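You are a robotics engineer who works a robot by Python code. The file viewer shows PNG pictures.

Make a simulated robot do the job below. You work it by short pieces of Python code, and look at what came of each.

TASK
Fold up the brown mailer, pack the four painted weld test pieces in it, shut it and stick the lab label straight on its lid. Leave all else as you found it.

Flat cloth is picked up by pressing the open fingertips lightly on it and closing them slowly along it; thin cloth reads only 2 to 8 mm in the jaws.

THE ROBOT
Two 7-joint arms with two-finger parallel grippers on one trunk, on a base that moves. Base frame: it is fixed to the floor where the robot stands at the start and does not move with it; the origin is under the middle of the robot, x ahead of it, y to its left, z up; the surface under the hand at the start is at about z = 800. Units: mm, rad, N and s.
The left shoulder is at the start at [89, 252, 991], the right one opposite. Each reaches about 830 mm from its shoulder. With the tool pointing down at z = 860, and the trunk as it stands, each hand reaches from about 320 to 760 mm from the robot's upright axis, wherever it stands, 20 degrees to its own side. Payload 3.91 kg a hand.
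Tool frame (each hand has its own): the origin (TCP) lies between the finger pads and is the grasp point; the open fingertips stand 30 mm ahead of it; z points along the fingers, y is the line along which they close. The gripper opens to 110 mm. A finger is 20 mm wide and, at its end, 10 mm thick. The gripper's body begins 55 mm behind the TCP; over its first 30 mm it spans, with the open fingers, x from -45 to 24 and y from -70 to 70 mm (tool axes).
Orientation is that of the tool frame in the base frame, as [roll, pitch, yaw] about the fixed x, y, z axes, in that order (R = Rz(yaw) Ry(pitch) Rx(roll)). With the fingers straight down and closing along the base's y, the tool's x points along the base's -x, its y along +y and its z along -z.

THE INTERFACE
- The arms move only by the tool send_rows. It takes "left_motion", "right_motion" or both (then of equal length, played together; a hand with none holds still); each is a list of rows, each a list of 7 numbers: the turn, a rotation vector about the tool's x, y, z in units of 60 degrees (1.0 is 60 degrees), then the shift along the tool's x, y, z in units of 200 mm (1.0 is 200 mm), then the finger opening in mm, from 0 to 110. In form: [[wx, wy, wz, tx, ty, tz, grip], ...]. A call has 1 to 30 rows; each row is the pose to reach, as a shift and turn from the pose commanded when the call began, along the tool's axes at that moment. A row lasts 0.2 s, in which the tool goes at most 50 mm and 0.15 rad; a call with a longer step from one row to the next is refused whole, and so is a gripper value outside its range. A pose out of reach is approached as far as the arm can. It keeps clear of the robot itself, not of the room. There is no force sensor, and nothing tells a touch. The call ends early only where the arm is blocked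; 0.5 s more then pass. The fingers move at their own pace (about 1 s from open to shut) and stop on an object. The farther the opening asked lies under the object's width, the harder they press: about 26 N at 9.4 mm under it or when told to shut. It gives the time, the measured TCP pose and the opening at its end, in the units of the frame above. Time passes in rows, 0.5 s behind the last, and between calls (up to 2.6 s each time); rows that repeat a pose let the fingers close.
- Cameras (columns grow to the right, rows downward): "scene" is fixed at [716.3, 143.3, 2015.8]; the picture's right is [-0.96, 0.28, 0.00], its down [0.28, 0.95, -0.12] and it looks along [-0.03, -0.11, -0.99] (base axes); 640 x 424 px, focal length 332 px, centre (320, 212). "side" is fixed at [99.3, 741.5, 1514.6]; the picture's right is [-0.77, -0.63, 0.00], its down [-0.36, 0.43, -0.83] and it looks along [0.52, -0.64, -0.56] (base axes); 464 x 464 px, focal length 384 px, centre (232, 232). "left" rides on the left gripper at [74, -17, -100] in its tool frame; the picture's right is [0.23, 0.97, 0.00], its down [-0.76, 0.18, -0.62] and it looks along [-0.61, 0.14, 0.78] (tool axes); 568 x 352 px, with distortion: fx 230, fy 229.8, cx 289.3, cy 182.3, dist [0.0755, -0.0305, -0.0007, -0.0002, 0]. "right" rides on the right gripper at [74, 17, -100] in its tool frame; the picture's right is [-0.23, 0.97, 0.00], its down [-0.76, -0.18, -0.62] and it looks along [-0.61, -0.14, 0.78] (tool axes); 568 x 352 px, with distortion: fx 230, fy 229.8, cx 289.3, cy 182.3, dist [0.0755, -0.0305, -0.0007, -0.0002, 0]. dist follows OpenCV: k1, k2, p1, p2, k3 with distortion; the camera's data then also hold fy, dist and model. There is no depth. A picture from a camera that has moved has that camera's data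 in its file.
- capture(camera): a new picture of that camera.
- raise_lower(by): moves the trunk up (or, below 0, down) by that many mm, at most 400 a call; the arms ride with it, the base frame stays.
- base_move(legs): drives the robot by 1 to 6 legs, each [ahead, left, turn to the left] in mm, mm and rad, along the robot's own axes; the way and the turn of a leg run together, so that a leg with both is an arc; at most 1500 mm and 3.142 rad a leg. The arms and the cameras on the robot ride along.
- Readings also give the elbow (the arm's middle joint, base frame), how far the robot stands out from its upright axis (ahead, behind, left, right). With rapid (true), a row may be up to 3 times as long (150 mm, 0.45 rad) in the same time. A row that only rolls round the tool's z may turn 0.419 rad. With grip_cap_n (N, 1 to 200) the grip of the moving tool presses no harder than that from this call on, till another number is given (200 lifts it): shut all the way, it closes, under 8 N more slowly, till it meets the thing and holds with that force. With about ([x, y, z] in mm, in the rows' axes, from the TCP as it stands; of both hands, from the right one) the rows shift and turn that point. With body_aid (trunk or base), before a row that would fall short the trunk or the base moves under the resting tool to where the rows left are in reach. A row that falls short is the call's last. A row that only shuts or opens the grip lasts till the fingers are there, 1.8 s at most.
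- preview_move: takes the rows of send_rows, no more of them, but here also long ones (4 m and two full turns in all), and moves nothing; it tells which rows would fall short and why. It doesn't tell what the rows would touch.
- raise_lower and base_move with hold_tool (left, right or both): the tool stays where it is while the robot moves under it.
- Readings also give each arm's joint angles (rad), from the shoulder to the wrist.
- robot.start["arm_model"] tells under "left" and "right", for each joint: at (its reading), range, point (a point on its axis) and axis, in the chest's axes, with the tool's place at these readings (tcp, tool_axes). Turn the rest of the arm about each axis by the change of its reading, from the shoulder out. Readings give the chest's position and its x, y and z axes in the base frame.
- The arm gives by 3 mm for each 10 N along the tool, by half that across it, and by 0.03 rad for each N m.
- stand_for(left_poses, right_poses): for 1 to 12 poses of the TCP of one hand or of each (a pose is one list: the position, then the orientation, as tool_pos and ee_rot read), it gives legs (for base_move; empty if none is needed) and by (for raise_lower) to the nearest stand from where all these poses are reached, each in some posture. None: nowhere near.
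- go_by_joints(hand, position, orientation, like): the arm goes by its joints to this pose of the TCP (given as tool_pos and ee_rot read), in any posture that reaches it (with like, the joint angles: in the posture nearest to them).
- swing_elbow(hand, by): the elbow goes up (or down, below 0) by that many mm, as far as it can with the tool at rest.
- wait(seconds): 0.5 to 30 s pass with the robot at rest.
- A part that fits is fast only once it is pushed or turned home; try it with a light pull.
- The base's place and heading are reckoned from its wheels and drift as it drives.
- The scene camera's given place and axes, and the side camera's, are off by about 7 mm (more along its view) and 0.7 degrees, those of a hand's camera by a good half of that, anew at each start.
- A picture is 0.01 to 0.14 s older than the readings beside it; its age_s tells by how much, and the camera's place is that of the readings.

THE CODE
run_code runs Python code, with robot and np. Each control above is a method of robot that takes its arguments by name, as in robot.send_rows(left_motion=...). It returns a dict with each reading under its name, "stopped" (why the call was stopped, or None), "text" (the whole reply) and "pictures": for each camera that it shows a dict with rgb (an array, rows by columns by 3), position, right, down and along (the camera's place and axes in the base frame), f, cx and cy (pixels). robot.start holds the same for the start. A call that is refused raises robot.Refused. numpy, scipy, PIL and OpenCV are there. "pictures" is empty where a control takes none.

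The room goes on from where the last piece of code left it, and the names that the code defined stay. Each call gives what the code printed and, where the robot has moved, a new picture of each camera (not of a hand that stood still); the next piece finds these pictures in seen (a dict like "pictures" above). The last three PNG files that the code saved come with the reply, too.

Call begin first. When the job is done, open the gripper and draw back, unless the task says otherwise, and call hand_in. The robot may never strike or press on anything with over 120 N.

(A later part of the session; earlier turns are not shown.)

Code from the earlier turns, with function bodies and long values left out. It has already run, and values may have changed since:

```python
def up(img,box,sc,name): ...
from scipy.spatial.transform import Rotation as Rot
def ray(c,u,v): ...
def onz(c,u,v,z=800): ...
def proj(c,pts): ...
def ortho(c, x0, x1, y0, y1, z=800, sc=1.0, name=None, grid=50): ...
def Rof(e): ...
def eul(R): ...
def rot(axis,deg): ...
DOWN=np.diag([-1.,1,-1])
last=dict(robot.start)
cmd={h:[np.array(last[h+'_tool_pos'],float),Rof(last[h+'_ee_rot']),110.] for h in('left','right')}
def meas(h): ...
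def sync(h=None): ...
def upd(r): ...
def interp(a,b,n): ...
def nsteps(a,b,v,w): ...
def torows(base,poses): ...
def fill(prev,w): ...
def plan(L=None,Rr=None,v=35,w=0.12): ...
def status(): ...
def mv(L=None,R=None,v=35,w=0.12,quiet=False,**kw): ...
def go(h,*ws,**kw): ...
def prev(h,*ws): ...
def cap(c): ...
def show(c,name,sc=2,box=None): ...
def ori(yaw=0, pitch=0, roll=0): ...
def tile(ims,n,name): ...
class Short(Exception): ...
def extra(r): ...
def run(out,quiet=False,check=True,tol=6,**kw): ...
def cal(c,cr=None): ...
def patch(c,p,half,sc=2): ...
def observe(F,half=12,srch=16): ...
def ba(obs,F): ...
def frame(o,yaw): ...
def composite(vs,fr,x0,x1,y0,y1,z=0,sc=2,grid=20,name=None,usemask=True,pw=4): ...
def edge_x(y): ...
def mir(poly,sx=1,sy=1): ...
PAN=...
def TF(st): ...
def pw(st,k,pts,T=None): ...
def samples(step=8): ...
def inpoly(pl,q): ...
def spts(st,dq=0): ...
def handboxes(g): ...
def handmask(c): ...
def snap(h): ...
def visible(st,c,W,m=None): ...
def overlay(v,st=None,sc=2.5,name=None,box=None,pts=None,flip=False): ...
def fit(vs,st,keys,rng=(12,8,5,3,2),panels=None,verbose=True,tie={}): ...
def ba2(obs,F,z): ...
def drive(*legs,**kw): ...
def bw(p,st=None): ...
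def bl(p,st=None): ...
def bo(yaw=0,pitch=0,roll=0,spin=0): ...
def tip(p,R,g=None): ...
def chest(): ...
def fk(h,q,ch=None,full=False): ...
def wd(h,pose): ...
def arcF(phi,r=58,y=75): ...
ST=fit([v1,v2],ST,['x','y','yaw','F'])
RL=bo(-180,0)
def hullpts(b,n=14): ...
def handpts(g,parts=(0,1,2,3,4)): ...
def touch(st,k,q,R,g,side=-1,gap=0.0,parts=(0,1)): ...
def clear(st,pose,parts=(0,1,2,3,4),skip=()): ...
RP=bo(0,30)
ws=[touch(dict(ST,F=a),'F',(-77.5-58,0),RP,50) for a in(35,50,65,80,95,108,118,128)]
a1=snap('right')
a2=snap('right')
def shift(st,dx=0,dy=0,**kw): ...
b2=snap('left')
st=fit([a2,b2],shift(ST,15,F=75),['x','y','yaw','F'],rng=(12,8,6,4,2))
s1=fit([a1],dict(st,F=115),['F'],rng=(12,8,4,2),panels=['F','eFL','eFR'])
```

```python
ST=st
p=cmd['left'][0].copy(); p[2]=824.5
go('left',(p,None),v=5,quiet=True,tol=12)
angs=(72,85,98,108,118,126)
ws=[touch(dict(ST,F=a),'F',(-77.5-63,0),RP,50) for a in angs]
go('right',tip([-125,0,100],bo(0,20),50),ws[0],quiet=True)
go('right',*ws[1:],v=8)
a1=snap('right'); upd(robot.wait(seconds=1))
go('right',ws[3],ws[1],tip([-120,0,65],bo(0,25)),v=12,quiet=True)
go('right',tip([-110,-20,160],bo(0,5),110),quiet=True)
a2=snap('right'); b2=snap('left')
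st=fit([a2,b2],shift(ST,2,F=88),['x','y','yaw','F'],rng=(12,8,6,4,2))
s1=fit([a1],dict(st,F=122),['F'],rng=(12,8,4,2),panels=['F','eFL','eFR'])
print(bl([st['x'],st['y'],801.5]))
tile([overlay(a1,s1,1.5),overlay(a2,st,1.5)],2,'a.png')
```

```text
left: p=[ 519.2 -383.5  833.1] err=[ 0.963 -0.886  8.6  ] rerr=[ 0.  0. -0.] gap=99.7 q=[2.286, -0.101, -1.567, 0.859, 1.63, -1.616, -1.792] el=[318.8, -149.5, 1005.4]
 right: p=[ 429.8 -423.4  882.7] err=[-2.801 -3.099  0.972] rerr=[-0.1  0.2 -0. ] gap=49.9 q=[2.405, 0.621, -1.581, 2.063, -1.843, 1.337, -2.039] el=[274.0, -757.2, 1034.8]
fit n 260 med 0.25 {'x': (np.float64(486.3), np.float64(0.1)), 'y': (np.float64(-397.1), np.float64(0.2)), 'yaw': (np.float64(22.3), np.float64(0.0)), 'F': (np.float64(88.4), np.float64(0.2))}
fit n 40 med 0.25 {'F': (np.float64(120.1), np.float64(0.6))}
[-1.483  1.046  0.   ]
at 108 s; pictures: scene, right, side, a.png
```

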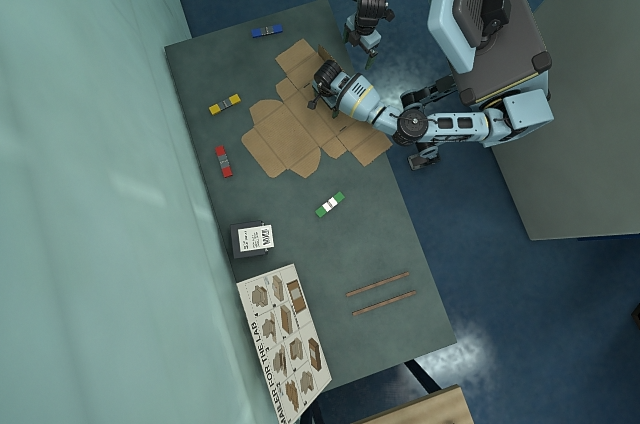

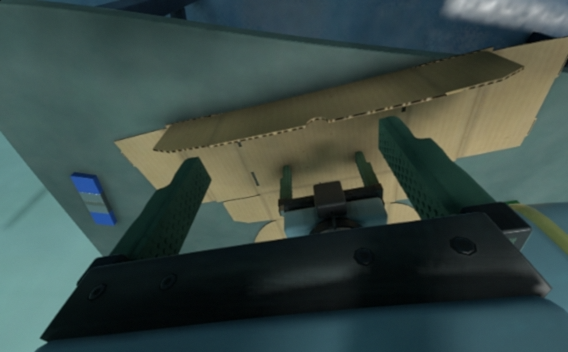

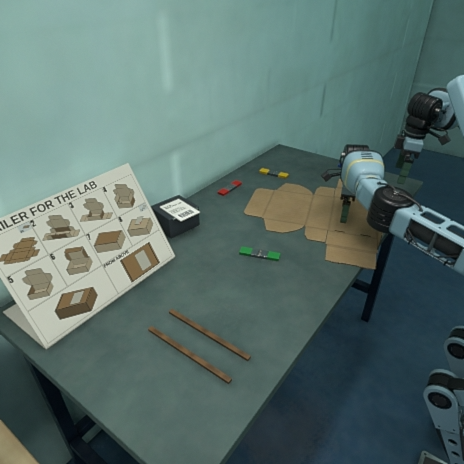

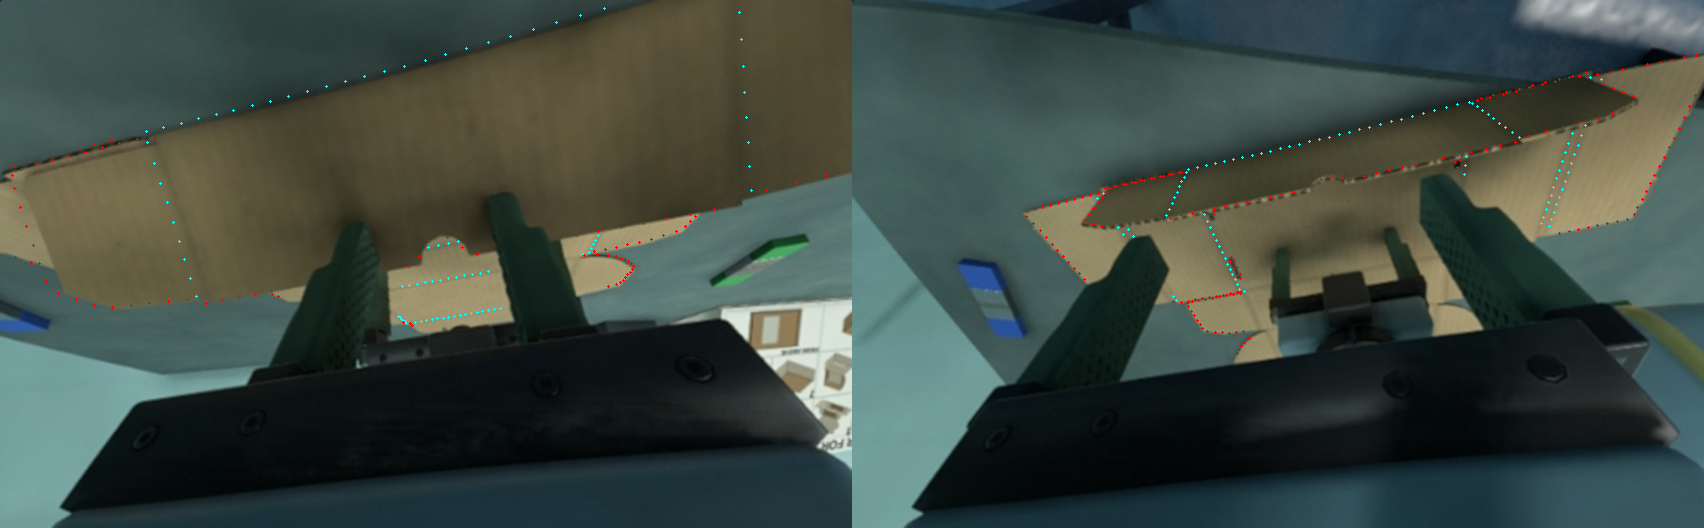

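```python
ST=st
for t in(10,30):
    upd(robot.wait(seconds=t)); a2=snap('right')
    fit([a2],ST,['F'],rng=(6,4,2),panels=['F','eFL','eFR'])
show(a2,'a.png',3,(140,30,568,220))
```

```text
fit n 76 med 0.28 {'F': (np.float64(89.2), np.float64(0.2))}
fit n 76 med 0.25 {'F': (np.float64(89.1), np.float64(0.2))}
at 148 s; pictures: scene, side, a.png
```

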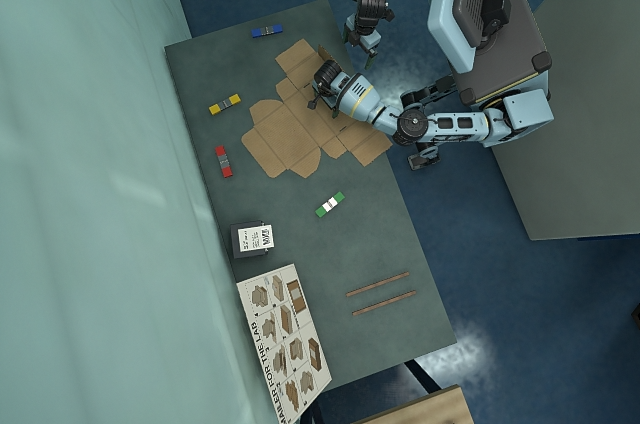

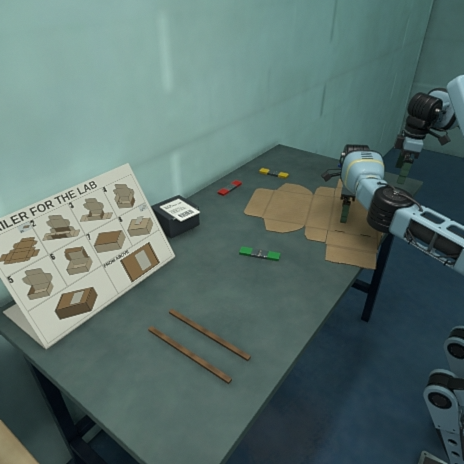

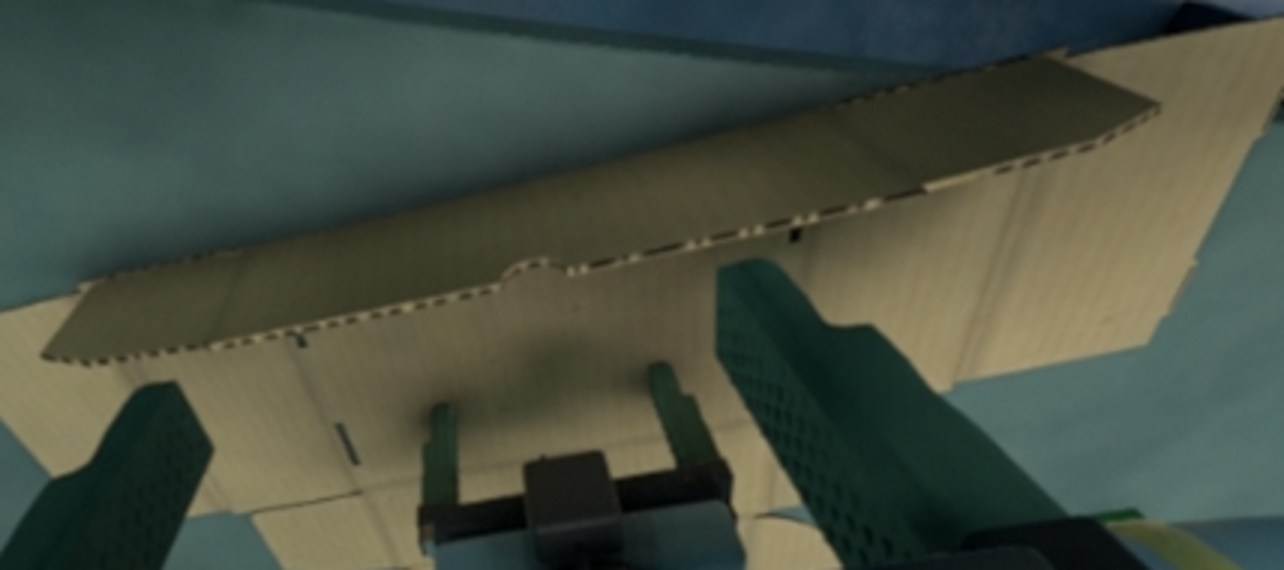

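```python
ST['F']=89.
def pv(L=None,R=None,v=35,w=0.12):
    out=plan(L,R,v,w); N=len(next(iter(out.values()))); idx=sorted(set(np.linspace(0,N-1,min(N,30)).round().astype(int).tolist()))
    print(len(idx),robot.preview_move(**{h+'_motion':torows(cmd[h],[out[h][k] for k in idx]) for h in out})['text'])
def handdist(a,b):
    from scipy.spatial import cKDTree
    A=handpts(a[2])@a[1].T+a[0]; Bp=handpts(b[2])@b[1].T+b[0]; return cKDTree(A).query(Bp)[0].min().round(1)
RP=bo(55,15)
angs=(-8,10,30,50,70,90,105,115,123)
ws=[touch(dict(ST,eFR=a),'eFR',(-77.5-25,-115-52),RP,0) for a in angs]
for w,a in zip(ws,angs): print(a,bl(w[0]+30*RP[:,2]),wd('right',w).round(),clear(dict(ST,eFR=a),w),handdist(w,cmd['left']))
up_=lambda w,dz:(w[0]+[0,0,dz],w[1],w[2])
pv(R=[up_(ws[0],90)]+ws)
```

```text
-8 [-102.187 -164.102   24.573] 456.0 {'eFR': np.float64(0.0)} 106.1
10 [ -84.115 -168.892   24.888] 474.0 {'eFR': np.float64(-0.0)} 99.6
30 [ -64.511 -167.292   25.231] 490.0 {'eFR': np.float64(0.0)} 87.3
50 [ -45.834 -157.634   25.557] 503.0 {'eFR': np.float64(0.0)} 68.8
70 [ -33.674 -145.409   25.769] 509.0 {'eFR': np.float64(-0.0)} 52.4
90 [ -25.944 -130.148   25.904] 510.0 {'eFR': np.float64(-0.0)} 36.0
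105 [ -23.742 -116.376   25.942] 507.0 {'eFR': np.float64(0.0)} 24.7
115 [ -24.061 -107.511   25.937] 504.0 {'eFR': np.float64(-0.0)} 18.6
123 [ -25.186 -100.765   25.917] 501.0 {'eFR': np.float64(0.0)} 15.3
20 right hand would fall short: row 6, 7, 8, 9, 10, 11, 12, 13, 14, 15, 16, 17, 18, 19, 20 (row 6: joint 7 at its end (1 is at the shoulder); short by 14.0 mm and 0.087 rad; another posture of the arm reaches the last pose; with body_aid the robot looks for a place from which the rows are in reach)
at 148 s; pictures: scene, side
```

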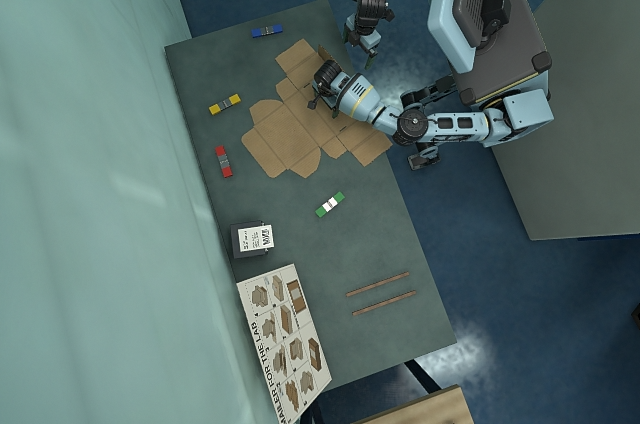

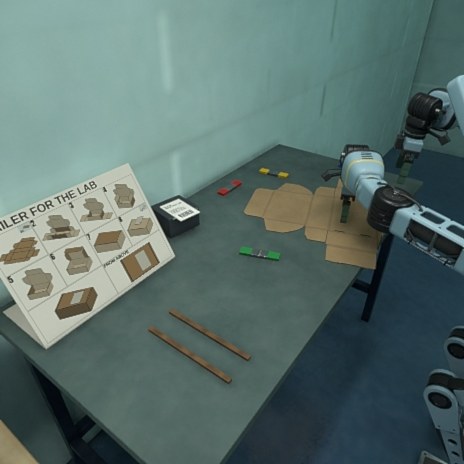

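```python
def hold(h,xy,R,g,depth=8.,pre=25):
    go(h,tip([*xy,pre],R,g),quiet=True); 
    w=tip([*xy,0],R,g); low=(handpts(g,(0,1))@R.T+w[0])[:,2].min()
    w=(w[0]+[0,0,803-low],R,g); go(h,up_(w,4),v=12,quiet=True); go(h,up_(w,-depth),v=5,quiet=True,tol=depth+6)
    print('hold err',meas(h)[0]-cmd[h][0])
def lift(h,dz,g=None): go(h,(cmd[h][0]+[0,0,dz],None,g),quiet=True,v=25,tol=12)
lift('left',35)
hold('left',(40,45),RL,100)
RP=bo(55,18,0,30)
ws=[touch(dict(ST,eFR=a),'eFR',(-77.5-25,-115-52),RP,0) for a in angs]
for w,a in zip(ws,angs): print(a,bl(w[0]+30*RP[:,2]),clear(dict(ST,eFR=a),w),handdist(w,cmd['left']))
go('right',up_(ws[0],110),quiet=True); go('right',ws[0],quiet=True,v=20)
go('right',*ws[1:],v=8)
a1=snap('right'); upd(robot.wait(seconds=0.5))
go('right',ws[5],ws[4],ws[3],v=12,quiet=True); lift('right',80)
go('right',tip([-70,-110,140],bo(20,5),110),quiet=True)
a2=snap('right'); b2=snap('left')
st=fit([a2,b2],dict(ST,eFR=88),['x','y','yaw','F','eFR'],rng=(12,8,6,4,2))
tile([overlay(a1,dict(st,eFR=121),1.5),overlay(a2,st,1.5)],2,'a.png')
```

```text
hold err [-1.466 -0.667  7.5  ]
-8 [-100.291 -164.369   24.606] {'eFR': np.float64(-0.0)} 127.7
10 [ -82.337 -168.578   24.919] {'eFR': np.float64(0.0)} 116.4
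30 [ -62.15  -165.929   25.272] {'eFR': np.float64(0.0)} 100.6
50 [ -47.215 -159.28    25.532] {'eFR': np.float64(-0.0)} 86.4
70 [ -34.217 -146.9     25.759] {'eFR': np.float64(0.0)} 69.5
90 [ -25.944 -129.242   25.904] {'eFR': np.float64(-0.0)} 51.8
105 [ -24.446 -113.747   25.93 ] {'eFR': np.float64(-0.0)} 41.2
115 [ -25.88  -103.61    25.905] {'eFR': np.float64(-0.0)} 37.9
123 [-26.248 -99.129  25.898] {'eFR': np.float64(0.0)} 35.8
Traceback (most recent call last):
  File "code28", line 13, in <module>
    go('right',up_(ws[0],110),quiet=True); go('right',ws[0],quiet=True,v=20)
    ~~^^^^^^^^^^^^^^^^^^^^^^^^^^^^^^^^^^^
  File "code3", line 53, in go
    def go(h,*ws,**kw): return mv(L=list(ws),**kw) if h=='left' else mv(R=list(ws),**kw)
                                                                     ~~^^^^^^^^^^^^^^^^^
  File "code3", line 52, in mv
    def mv(L=None,R=None,v=35,w=0.12,quiet=False,**kw): return run(plan(L,R,v,w),quiet,**kw)
                                                               ~~~^^^^^^^^^^^^^^^^^^^^^^^^^^
  File "code9", line 11, in run
    raise Short(f'preview of {N} rows ({len(idx)} shown): '+pr['text'])
Short: preview of 5 rows (5 shown): right hand would fall short: row 5 (row 5: joint 7 at its end (1 is at the shoulder); short by 15.0 mm and 0.052 rad; another posture of the arm reaches the last pose; with body_aid the robot looks for a place from which the rows are in reach)
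at 152 s; pictures: scene, left, side
```

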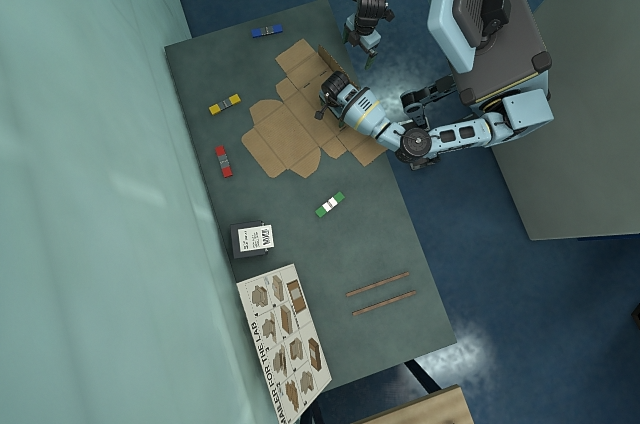

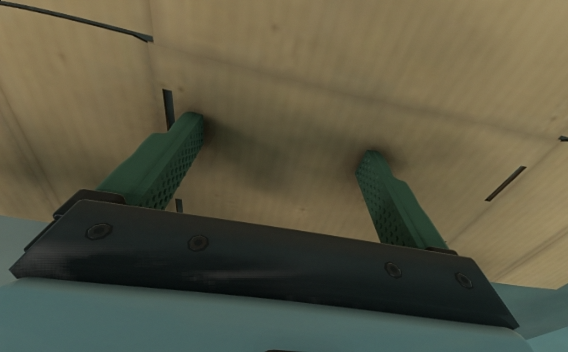

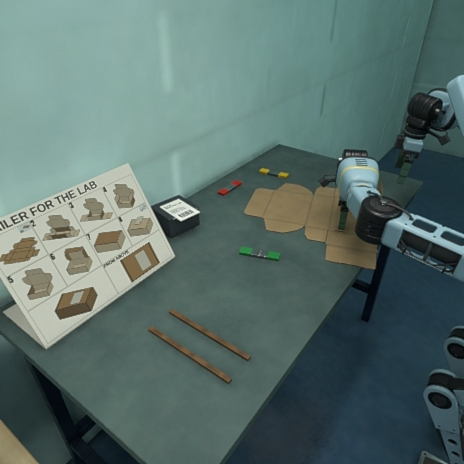

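```python
RP=bo(55,18,0,60)
ws=[touch(dict(ST,eFR=a),'eFR',(-77.5-25,-115-52),RP,0) for a in angs]
print([(clear(dict(ST,eFR=a),w),handdist(w,cmd['left'])) for w,a in zip(ws,angs)][-2:])
pv(R=[up_(ws[0],110)]+ws)
go('right',up_(ws[0],110),quiet=True); go('right',ws[0],quiet=True,v=20)
go('right',*ws[1:],v=8)
a1=snap('right'); upd(robot.wait(seconds=0.5))
go('right',ws[5],ws[4],ws[3],v=12,quiet=True); lift('right',80)
go('right',tip([-70,-110,140],bo(0,0),110),quiet=True)
a2=snap('right'); b2=snap('left')
st=fit([a2,b2],dict(ST,eFR=88),['x','y','yaw','F','eFR'],rng=(12,8,6,4,2))
tile([overlay(a1,dict(st,eFR=121),1.5),overlay(a2,st,1.5)],2,'a.png')
```

```text
[({'eFR': np.float64(-0.0)}, np.float64(36.7)), ({'eFR': np.float64(0.0)}, np.float64(32.3))]
17 every row is in reach
 left: p=[ 504.8 -341.1  832.5] err=[-1.466 -0.767  7.5  ] rerr=[-0.  -0.  -0.1] gap=99.8 q=[2.281, 0.072, -1.55, 1.112, 1.621, -1.623, -1.712] el=[323.9, -92.3, 1005.3]
 right: p=[ 499.2 -511.1  855.9] err=[ 0.203 -2.285 -0.046] rerr=[ 0.  -0.2  0.1] gap=0.0 q=[2.279, 0.702, -1.506, 1.564, -1.375, 1.398, -2.581] el=[265.9, -779.2, 1001.0]
fit n 227 med 0.14 {'x': (np.float64(488.0), np.float64(0.1)), 'y': (np.float64(-396.8), np.float64(0.2)), 'yaw': (np.float64(22.2), np.float64(0.0)), 'F': (np.float64(87.5), np.float64(0.1)), 'eFR': (np.float64(79.1), np.float64(0.3))}
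at 164 s; pictures: scene, right, side, a.png
```

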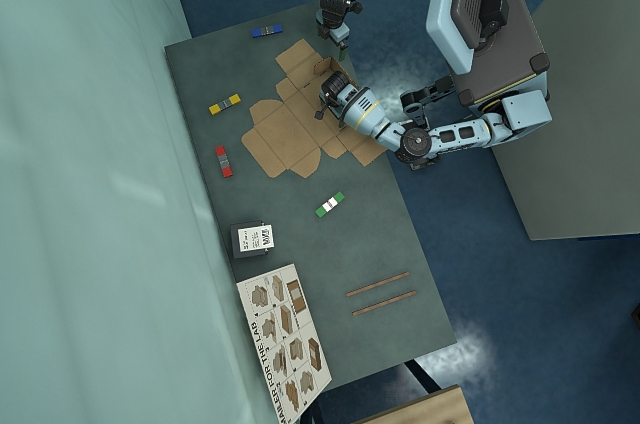

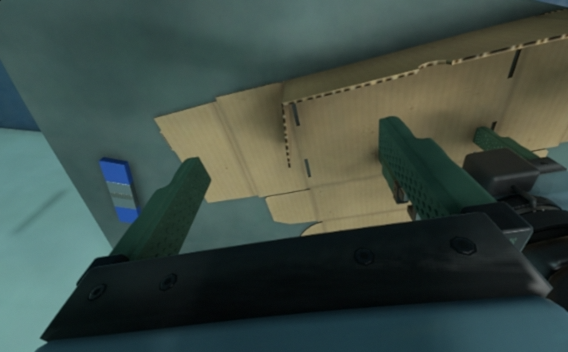

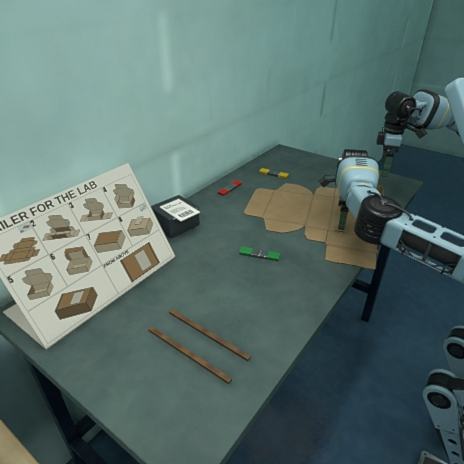

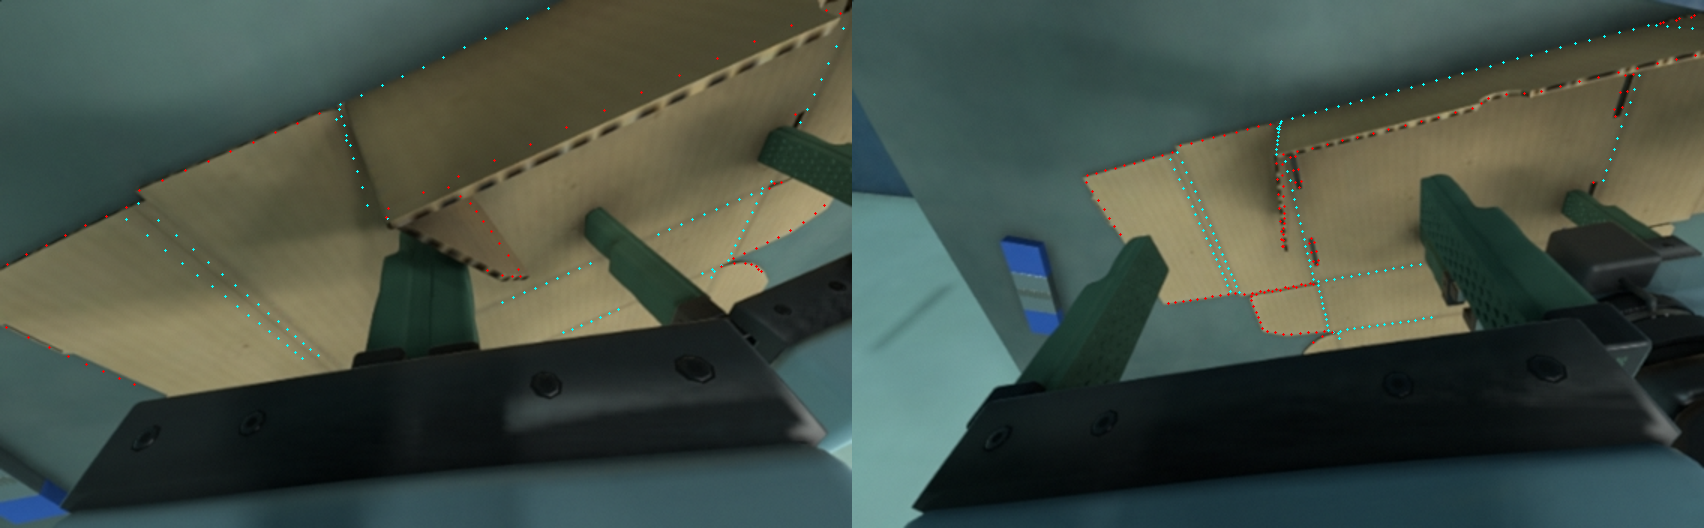

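```python
ST=st
def r1(st,keys): return {k:round(float(st[k]),1) for k in keys}
angs2=(65,90,110,122,133)
RP=bo(75,18,0,80)
ws=[touch(dict(ST,eFR=a),'eFR',(-77.5-25,-115-52),RP,0) for a in angs2]
print([(clear(dict(ST,eFR=a),w),handdist(w,cmd['left'])) for w,a in zip(ws,angs2)][-2:])
go('right',up_(ws[0],90),quiet=True); go('right',ws[0],quiet=True,v=20)
go('right',*ws[1:],v=8,quiet=True)
a1=snap('right'); upd(robot.wait(seconds=0.5))
go('right',ws[2],ws[1],ws[0],v=12,quiet=True); lift('right',80)
go('right',tip([-70,-110,140],bo(0,0),110),quiet=True)
a2=snap('right'); b2=snap('left')
st=fit([a2,b2],dict(ST,eFR=88),['x','y','yaw','F','eFR'],rng=(12,8,6,4,2))
s1=fit([a1],dict(st,eFR=130,F=92),['F','eFR'],rng=(12,8,6,4,2),panels=['F','eFR'])
tile([overlay(a1,s1,1.5),overlay(a2,st,1.5)],2,'a.png')
```

```text
[({'eFR': np.float64(0.0)}, np.float64(35.5)), ({'eFR': np.float64(0.0)}, np.float64(29.3))]
fit n 229 med 0.12 {'x': (np.float64(487.5), np.float64(0.1)), 'y': (np.float64(-396.2), np.float64(0.2)), 'yaw': (np.float64(22.2), np.float64(0.0)), 'F': (np.float64(86.0), np.float64(0.1)), 'eFR': (np.float64(86.9), np.float64(0.3))}
fit n 25 med 0.37 {'F': (np.float64(89.8), np.float64(0.2)), 'eFR': (np.float64(130.9), np.float64(0.2))}
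at 174 s; pictures: scene, side, a.png
```

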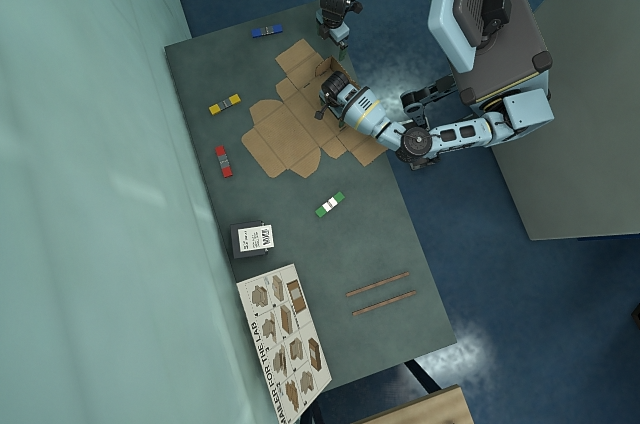

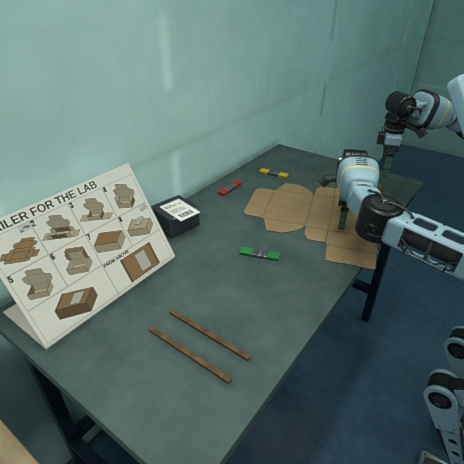

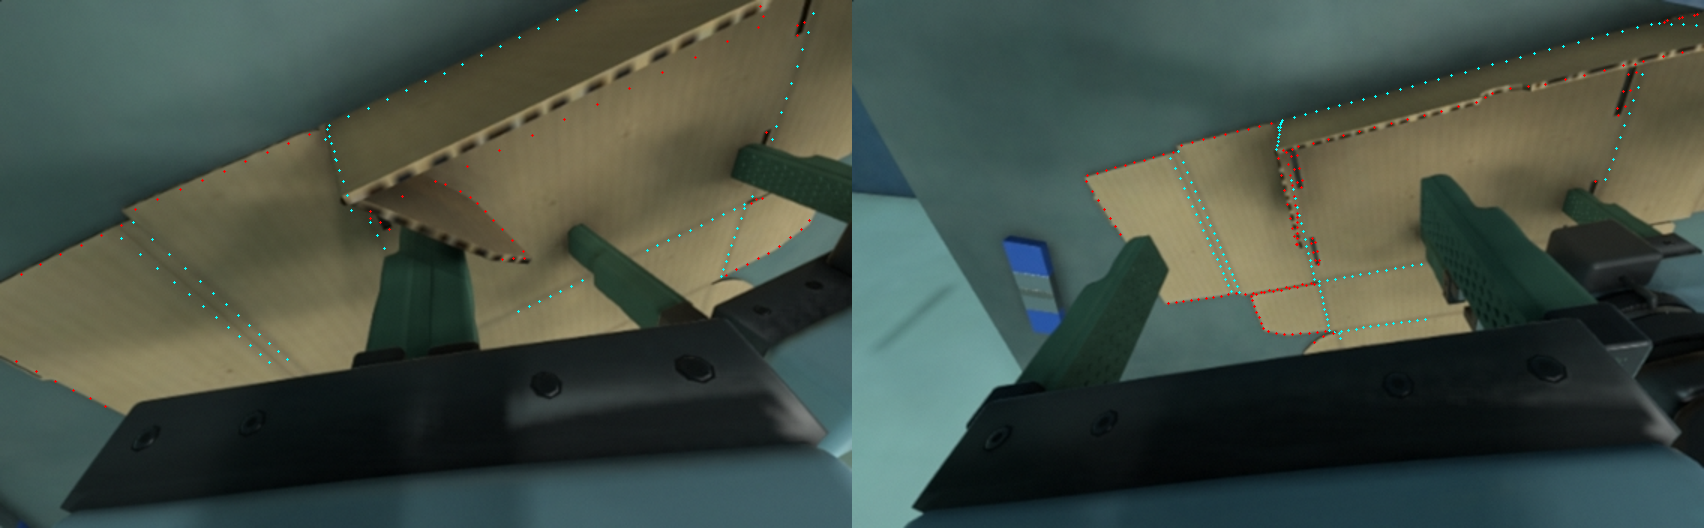

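```python
ST=st
lift('left',120)
go('left',tip([-30,170,150],bo(-90,0),0),tip([-90,190,130],bo(-55,18,0,-40),0),quiet=True)
RH=bo(0,0)
go('right',tip([40,-40,110],RH,100),quiet=True)
hold('right',(40,-40),RH,100)
angs=(-8,10,30,50,70,90,110,122,135)
RP=bo(-62,18,0,-50)
ws=[touch(dict(ST,eFL=a),'eFL',(-77.5-25,115+52),RP,0) for a in angs]
print([(clear(dict(ST,eFL=a),w),handdist(w,cmd['right'])) for w,a in zip(ws,angs)])
pv(L=[up_(ws[0],100)]+ws)
```

```text
hold err [-1.996 -1.866  8.7  ]
[({'eFL': np.float64(0.0)}, np.float64(119.1)), ({'eFL': np.float64(0.0)}, np.float64(116.5)), ({'eFL': np.float64(-0.0)}, np.float64(104.5)), ({'eFL': np.float64(-0.0)}, np.float64(89.8)), ({'eFL': np.float64(-0.0)}, np.float64(72.4)), ({'eFL': np.float64(0.0)}, np.float64(54.6)), ({'eFL': np.float64(-0.0)}, np.float64(43.5)), ({'eFL': np.float64(0.0)}, np.float64(35.0)), ({'eFL': np.float64(-0.0)}, np.float64(26.9))]
12 every row is in reach
at 185 s; pictures: scene, right, left, side
```

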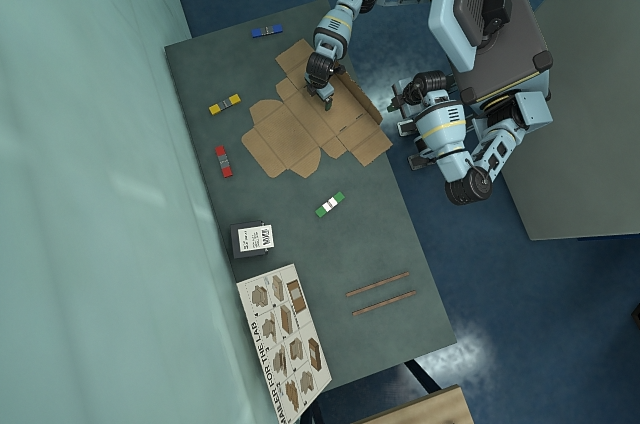

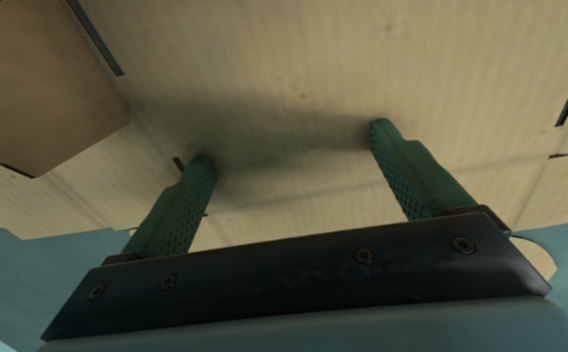

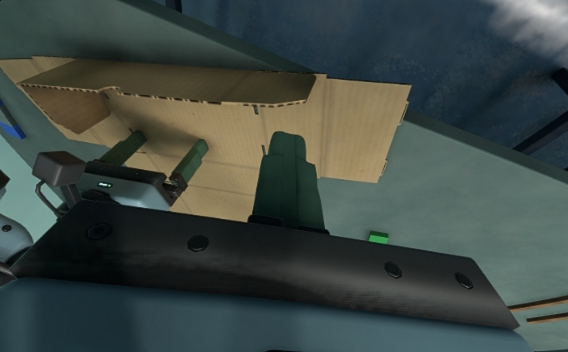

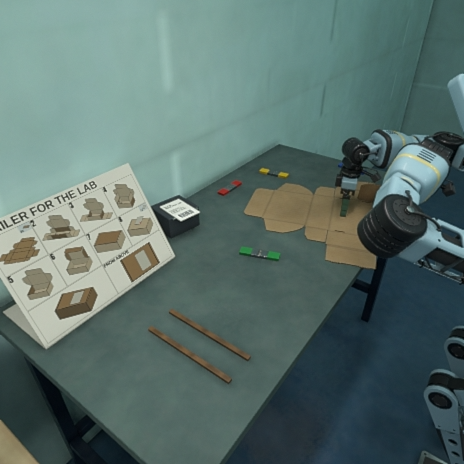

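```python
go('left',up_(ws[0],100),quiet=True); go('left',ws[0],quiet=True,v=20)
go('left',*ws[1:],v=8)
a1=snap('left'); upd(robot.wait(seconds=0.5))
go('left',ws[6],ws[5],ws[4],v=12,quiet=True); lift('left',80)
go('left',tip([-70,110,140],bo(-10,0),110),quiet=True)
a2=snap('left'); b2=snap('right')
st=fit([a2,b2],dict(ST,eFL=88),['x','y','yaw','F','eFL','eFR'],rng=(12,8,6,4,2))
s1=fit([a1],dict(st,eFL=132,F=88),['F','eFL'],rng=(12,8,6,4,2),panels=['F','eFL'])
tile([overlay(a1,s1,1.5),overlay(a2,st,1.5)],2,'a.png')
```

```text
left: p=[ 417.1 -318.6  858.3] err=[-0.523  0.594 -0.049] rerr=[-0.2 -0.1 -0.2] gap=0.0 q=[2.386, 0.41, -1.656, 1.855, 1.513, -1.281, 1.648] el=[300.5, 17.7, 1048.9]
 right: p=[ 537.7 -419.9  833.7] err=[-1.996 -1.766  8.7  ] rerr=[ 0.1 -0.3 -0. ] gap=99.7 q=[2.272, 0.237, -1.616, 1.124, -1.496, 1.574, -2.641] el=[317.9, -640.3, 1017.1]
fit n 267 med 0.23 {'x': (np.float64(487.4), np.float64(0.1)), 'y': (np.float64(-395.3), np.float64(0.1)), 'yaw': (np.float64(22.2), np.float64(0.0)), 'F': (np.float64(84.9), np.float64(0.1)), 'eFL': (np.float64(93.2), np.float64(0.4)), 'eFR': (np.float64(89.8), np.float64(0.3))}
fit n 42 med 0.25 {'F': (np.float64(87.1), np.float64(0.1)), 'eFL': (np.float64(135.7), np.float64(0.2))}
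at 197 s; pictures: scene, left, side, a.png
```

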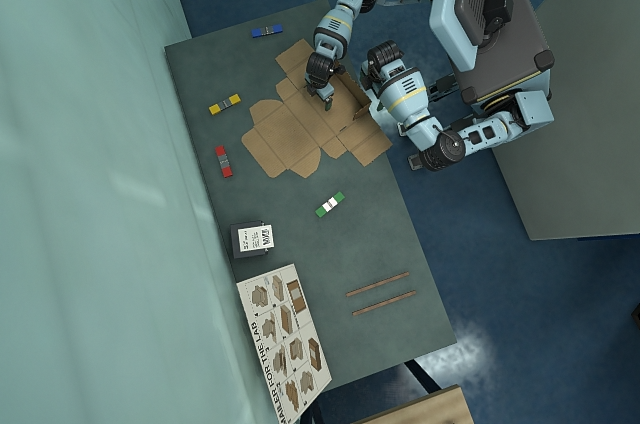

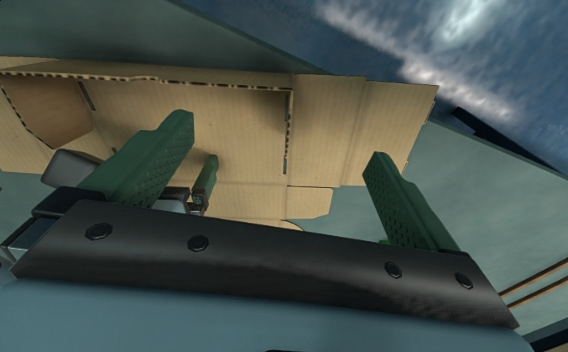

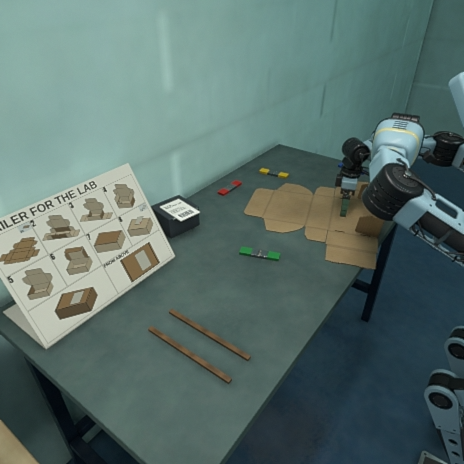

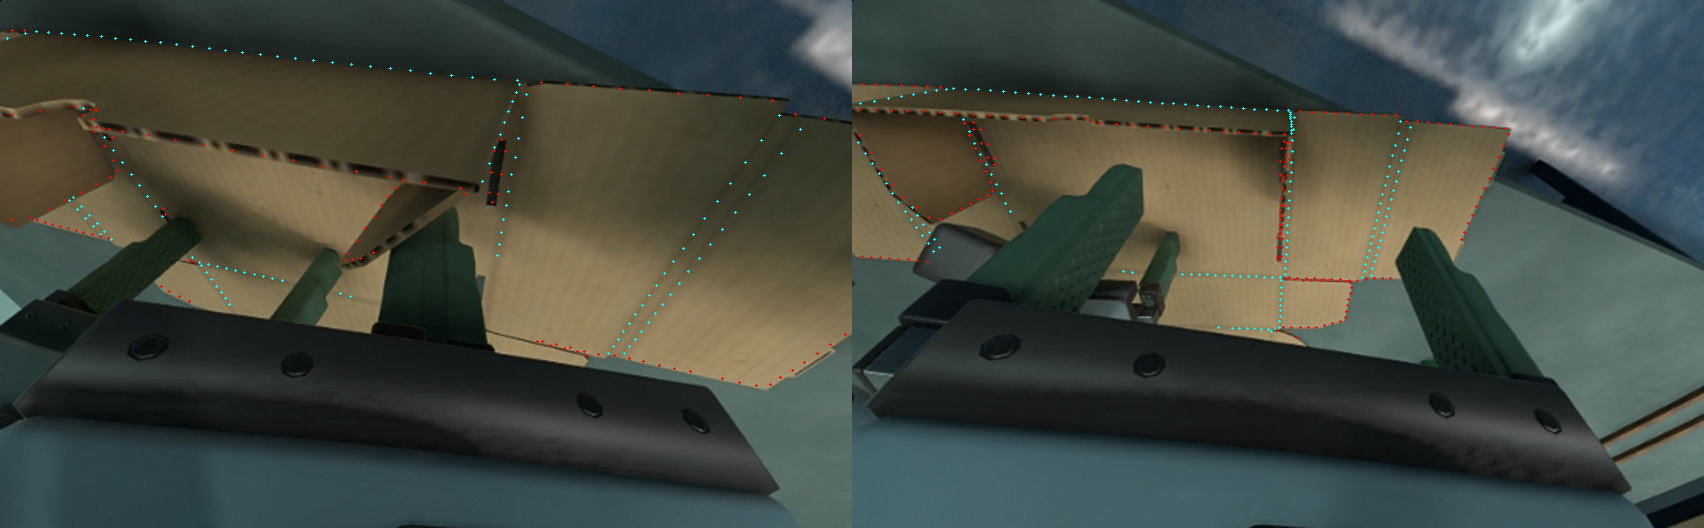

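```python
ST=dict(st,eFR=88,F=85.5)
def dirR(zdir,xhint):
    z=np.array(zdir,float); z/=np.linalg.norm(z); x=np.array(xhint,float); x-=z*(x@z); x/=np.linalg.norm(x); return np.stack([x,np.cross(z,x),z],1)
def bR(zdir,xhint): return rot('z',ST['yaw'])@dirR(zdir,xhint)
RS=bR([-0.2,-1,-0.2],[0,0,1])
RH=bo(0,28)
holdH=tip([5,15,5],RH,90)
seq=[(20,195),(30,180),(45,160),(60,140),(75,125),(90,112),(105,105),(115,105),(124,105)]
ws=[touch(dict(ST,K=a),'lid',(77.5+r,98),RS,0) for a,r in seq]
for w,(a,r) in zip(ws,seq): print(a,bl(w[0]+30*RS[:,2]),wd('left',w).round(),clear(dict(ST,K=a),w),handdist(w,holdH),clear(dict(ST,K=a),holdH,skip=['base']))
pv(L=[tip([0,200,160],bo(-60,30),0),tip([200,230,110],RS,0)]+ws)
```

```text
20 [266.006  98.     52.227] 679.0 {'lid': np.float64(-0.0), 'wL': np.float64(-1.4)} 226.5 {'table': np.float64(1.8)}
30 [241.463  98.     76.008] 653.0 {'lid': np.float64(0.0), 'wL': np.float64(-1.5)} 205.2 {'table': np.float64(1.8)}
45 [202.275  98.    101.499] 613.0 {'lid': np.float64(0.0), 'wL': np.float64(-1.4)} 175.5 {'table': np.float64(1.8)}
60 [161.132  98.    113.373] 573.0 {'lid': np.float64(0.0), 'wL': np.float64(-1.5)} 146.8 {'table': np.float64(1.8)}
75 [123.426  98.    117.104] 536.0 {'lid': np.float64(-0.0), 'wL': np.float64(-1.5)} 110.0 {'table': np.float64(1.8)}
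90 [ 89.183  98.    112.   ] 504.0 {'lid': np.float64(-0.0), 'wL': np.float64(0.3)} 75.8 {'table': np.float64(1.8)}
105 [ 63.023  98.    104.825] 480.0 {'lid': np.float64(-0.0), 'wL': np.float64(0.4)} 49.5 {'table': np.float64(1.8)}
115 [ 45.988  98.    101.16 ] 465.0 {'lid': np.float64(-0.0), 'wL': np.float64(0.6)} 32.8 {'table': np.float64(1.8)}
124 [31.058 98.    95.327] 452.0 {'lid': np.float64(-0.0), 'wL': np.float64(0.7)} 18.3 {'lid': np.float64(-1.0), 'tuck': np.float64(2.1), 'table': np.float64(1.8)}
30 left hand would fall short: row 23, 24 (row 23: the arm is stretched; short by 63.0 mm and 0.0 rad; another posture of the arm reaches the last pose; with body_aid the robot looks for a place from which the rows are in reach)
at 197 s; pictures: scene, side
```

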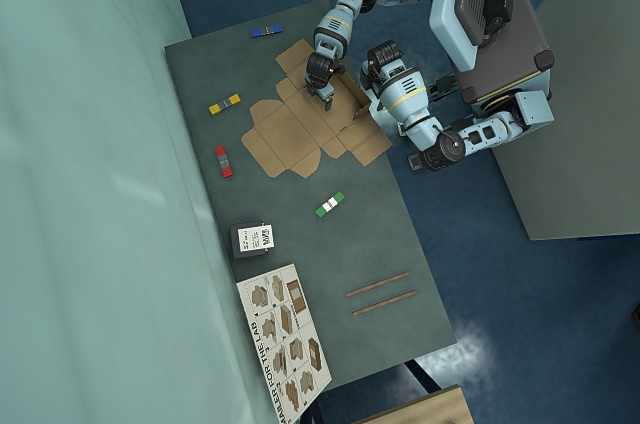

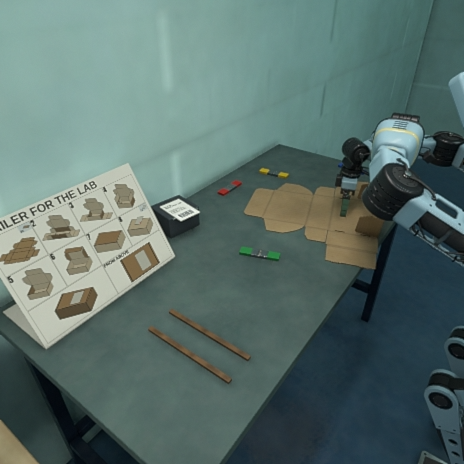

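```python
lift('right',130,110)
go('left',tip([-20,220,160],bo(-45,15),110),quiet=True)
drive([70,0,0])
a2=snap('left'); b2=snap('right')
ST=fit([a2,b2],ST,['x','y','yaw','F'])
def gripR(st,k,zdir_flat,xsign=1):
    Rk,_=TF(st)[k]; z=Rk@np.array([*zdir_flat,0.]); z/=np.linalg.norm(z); y=Rk[:,2]*xsign; return np.stack([np.cross(y,z),y,z],1)
def gripP(st,k,q,zdir_flat,xsign=1,g=30):
    R=gripR(st,k,zdir_flat,xsign); return (pw(st,k,q)-30*R[:,2],R,g)
G=gripP(ST,'F',(-77.5-22,0),(1,0),1,36)
print(bl(G[0]),np.degrees(Rot.from_matrix(G[1]@DOWN.T).as_euler('xyz')),clear(ST,G))
go('right',(G[0]-80*G[1][:,2],G[1],36))
go('right',G,v=15)
```

```text
base [-28.6, -337.4, 0.004] None []
fit n 357 med 0.22 {'x': (np.float64(486.3), np.float64(0.1)), 'y': (np.float64(-395.8), np.float64(0.1)), 'yaw': (np.float64(22.3), np.float64(0.0)), 'F': (np.float64(84.2), np.float64(0.1))}
[-82.738   0.     51.735] [  5.782   0.    -67.746] {}
 left: p=[ 449.9 -194.7  990.8] err=[0.5 2.2 0.2] rerr=[ 0.   0.1 -0. ] gap=110.0 q=[2.581, 0.71, -1.464, 1.993, 1.778, -1.609, 0.916] el=[307.8, 107.5, 1102.8]
 right: p=[ 400.8 -431.3  932.9] err=[-1.465 -1.123  0.072] rerr=[ 0.1 -0.1  0.2] gap=36.0 q=[2.541, 0.564, -1.545, 2.068, -1.306, 1.567, -0.443] el=[338.0, -740.6, 1097.9]
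 left: p=[ 449.9 -194.8  990.8] err=[0.5 2.1 0.2] rerr=[ 0.   0.1 -0. ] gap=110.0 q=[2.58, 0.71, -1.466, 1.993, 1.778, -1.607, 0.916] el=[307.8, 107.5, 1102.8]
 right: p=[ 409.5 -426.9  854.8] err=[-0.223  0.225  1.565] rerr=[ 0.   0.1 -0.2] gap=36.0 q=[2.412, 0.555, -1.66, 2.105, -1.491, 1.459, -0.41] el=[352.4, -738.1, 1057.6]
at 208 s; pictures: scene, right, left, side
```

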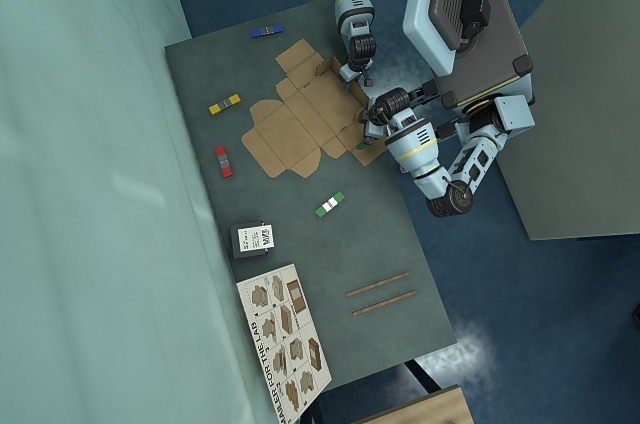

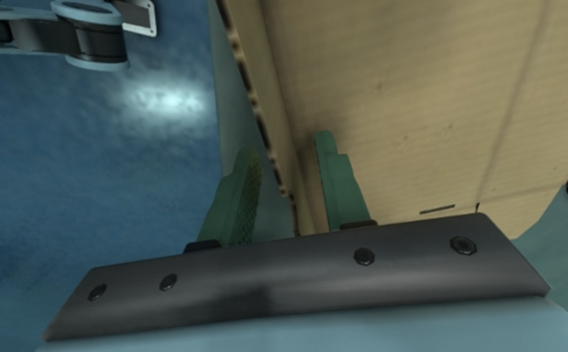

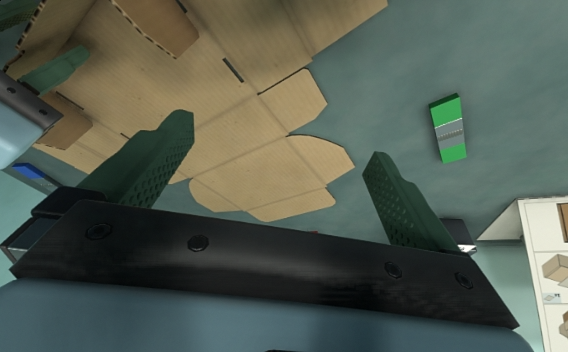

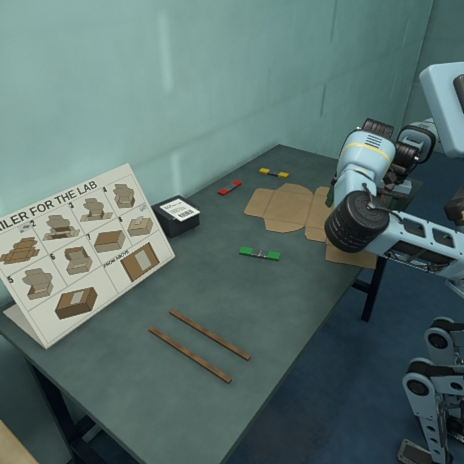

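```python
go('left',tip([170,260,130],RS,0),tip([215,250,85],RS,0),quiet=True)
go('right',(None,None,0),quiet=True); print(last['right_finger_gap'])
G0=[x.copy() if hasattr(x,'copy') else x for x in cmd['right']]
go('right',up_(G0,110),v=12)
a2=snap('left'); b2=snap('right'); s2=snap('side')
tile([overlay(a2,None,1.5,flip=False),overlay(s2,None,3,box=(200,130,464,300))],2,'a.png')
```

```text
2.8
 left: p=[584.3 -51.7 892.9] err=[-0.766  2.375  0.626] rerr=[0.2 0.  0.2] gap=0.0 q=[1.681, 0.984, -0.955, 1.333, 2.571, -1.166, 1.766] el=[243.4, 179.8, 906.0]
 right: p=[ 408.7 -428.8  962.9] err=[-1.023 -1.675 -0.335] rerr=[-0.1  0.1 -0.2] gap=2.7 q=[2.583, 0.543, -1.51, 1.995, -1.25, 1.62, -0.478] el=[338.2, -732.3, 1110.4]
at 216 s; pictures: scene, right, left, side, a.png
```

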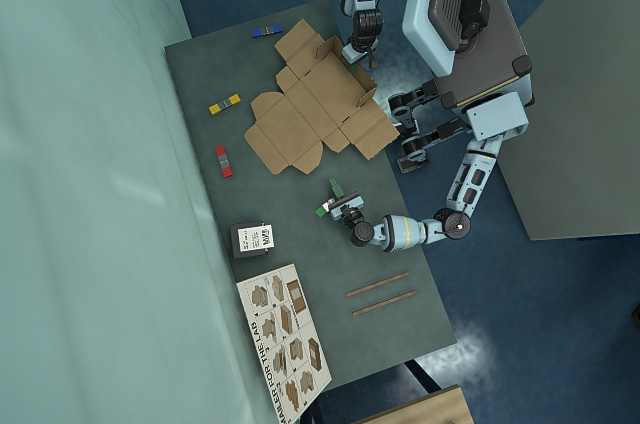

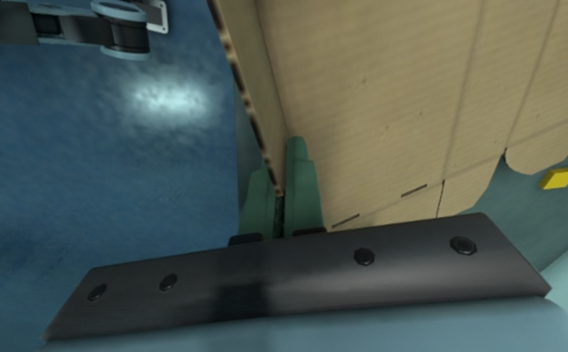

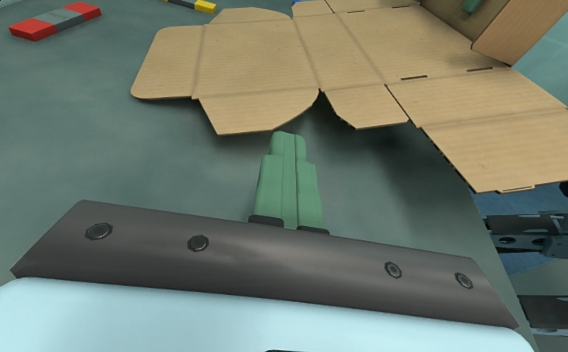

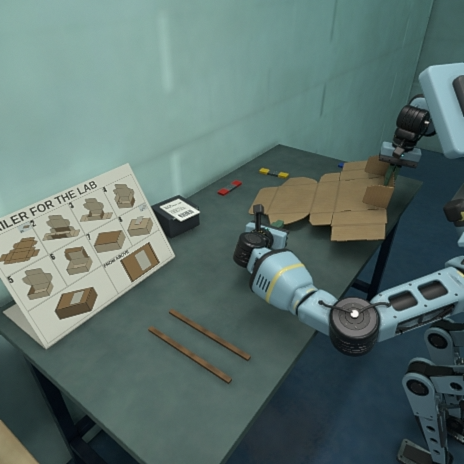

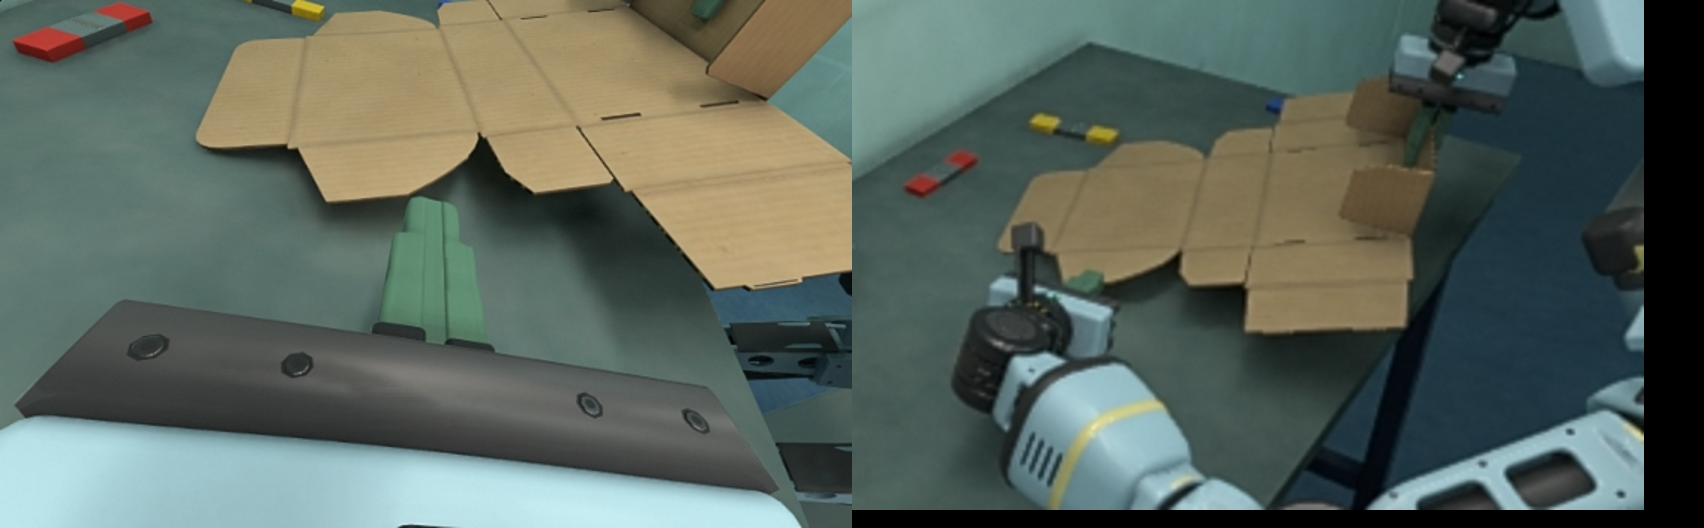

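```python
s0=shift(ST,-2,z=801.5+110-17,pit=13,F=72,K=-1,lid=1)
sl=fit([a2,b2],s0,['x','y','z','yaw','pit','rol','F','K','lid','tuck'],rng=(16,12,8,6,4,2))
print(bl(pw(sl,'wL',(245,174))),bl(pw(sl,'tuck',(374,0))),bl(pw(sl,'eKL',(110,187))))
tile([overlay(a2,sl,1.5),overlay(b2,sl,1.5)],2,'a.png')
```

```text
fit n 307 med 0.22 {'x': (np.float64(483.4), np.float64(0.1)), 'y': (np.float64(-397.6), np.float64(0.3)), 'z': (np.float64(890.1), np.float64(0.2)), 'yaw': (np.float64(22.1), np.float64(0.1)), 'pit': (np.float64(14.2), np.float64(0.1)), 'rol': (np.float64(0.0), np.float64(0.0)), 'F': (np.float64(69.3), np.float64(0.2)), 'K': (np.float64(-0.3), np.float64(0.3)), 'lid': (np.float64(1.5), np.float64(0.4)), 'tuck': (np.float64(-0.8), np.float64(0.6))}
[235.116 172.624  30.182] [360.005  -1.807   0.308] [103.862 186.077  61.529]
at 216 s; pictures: a.png
```

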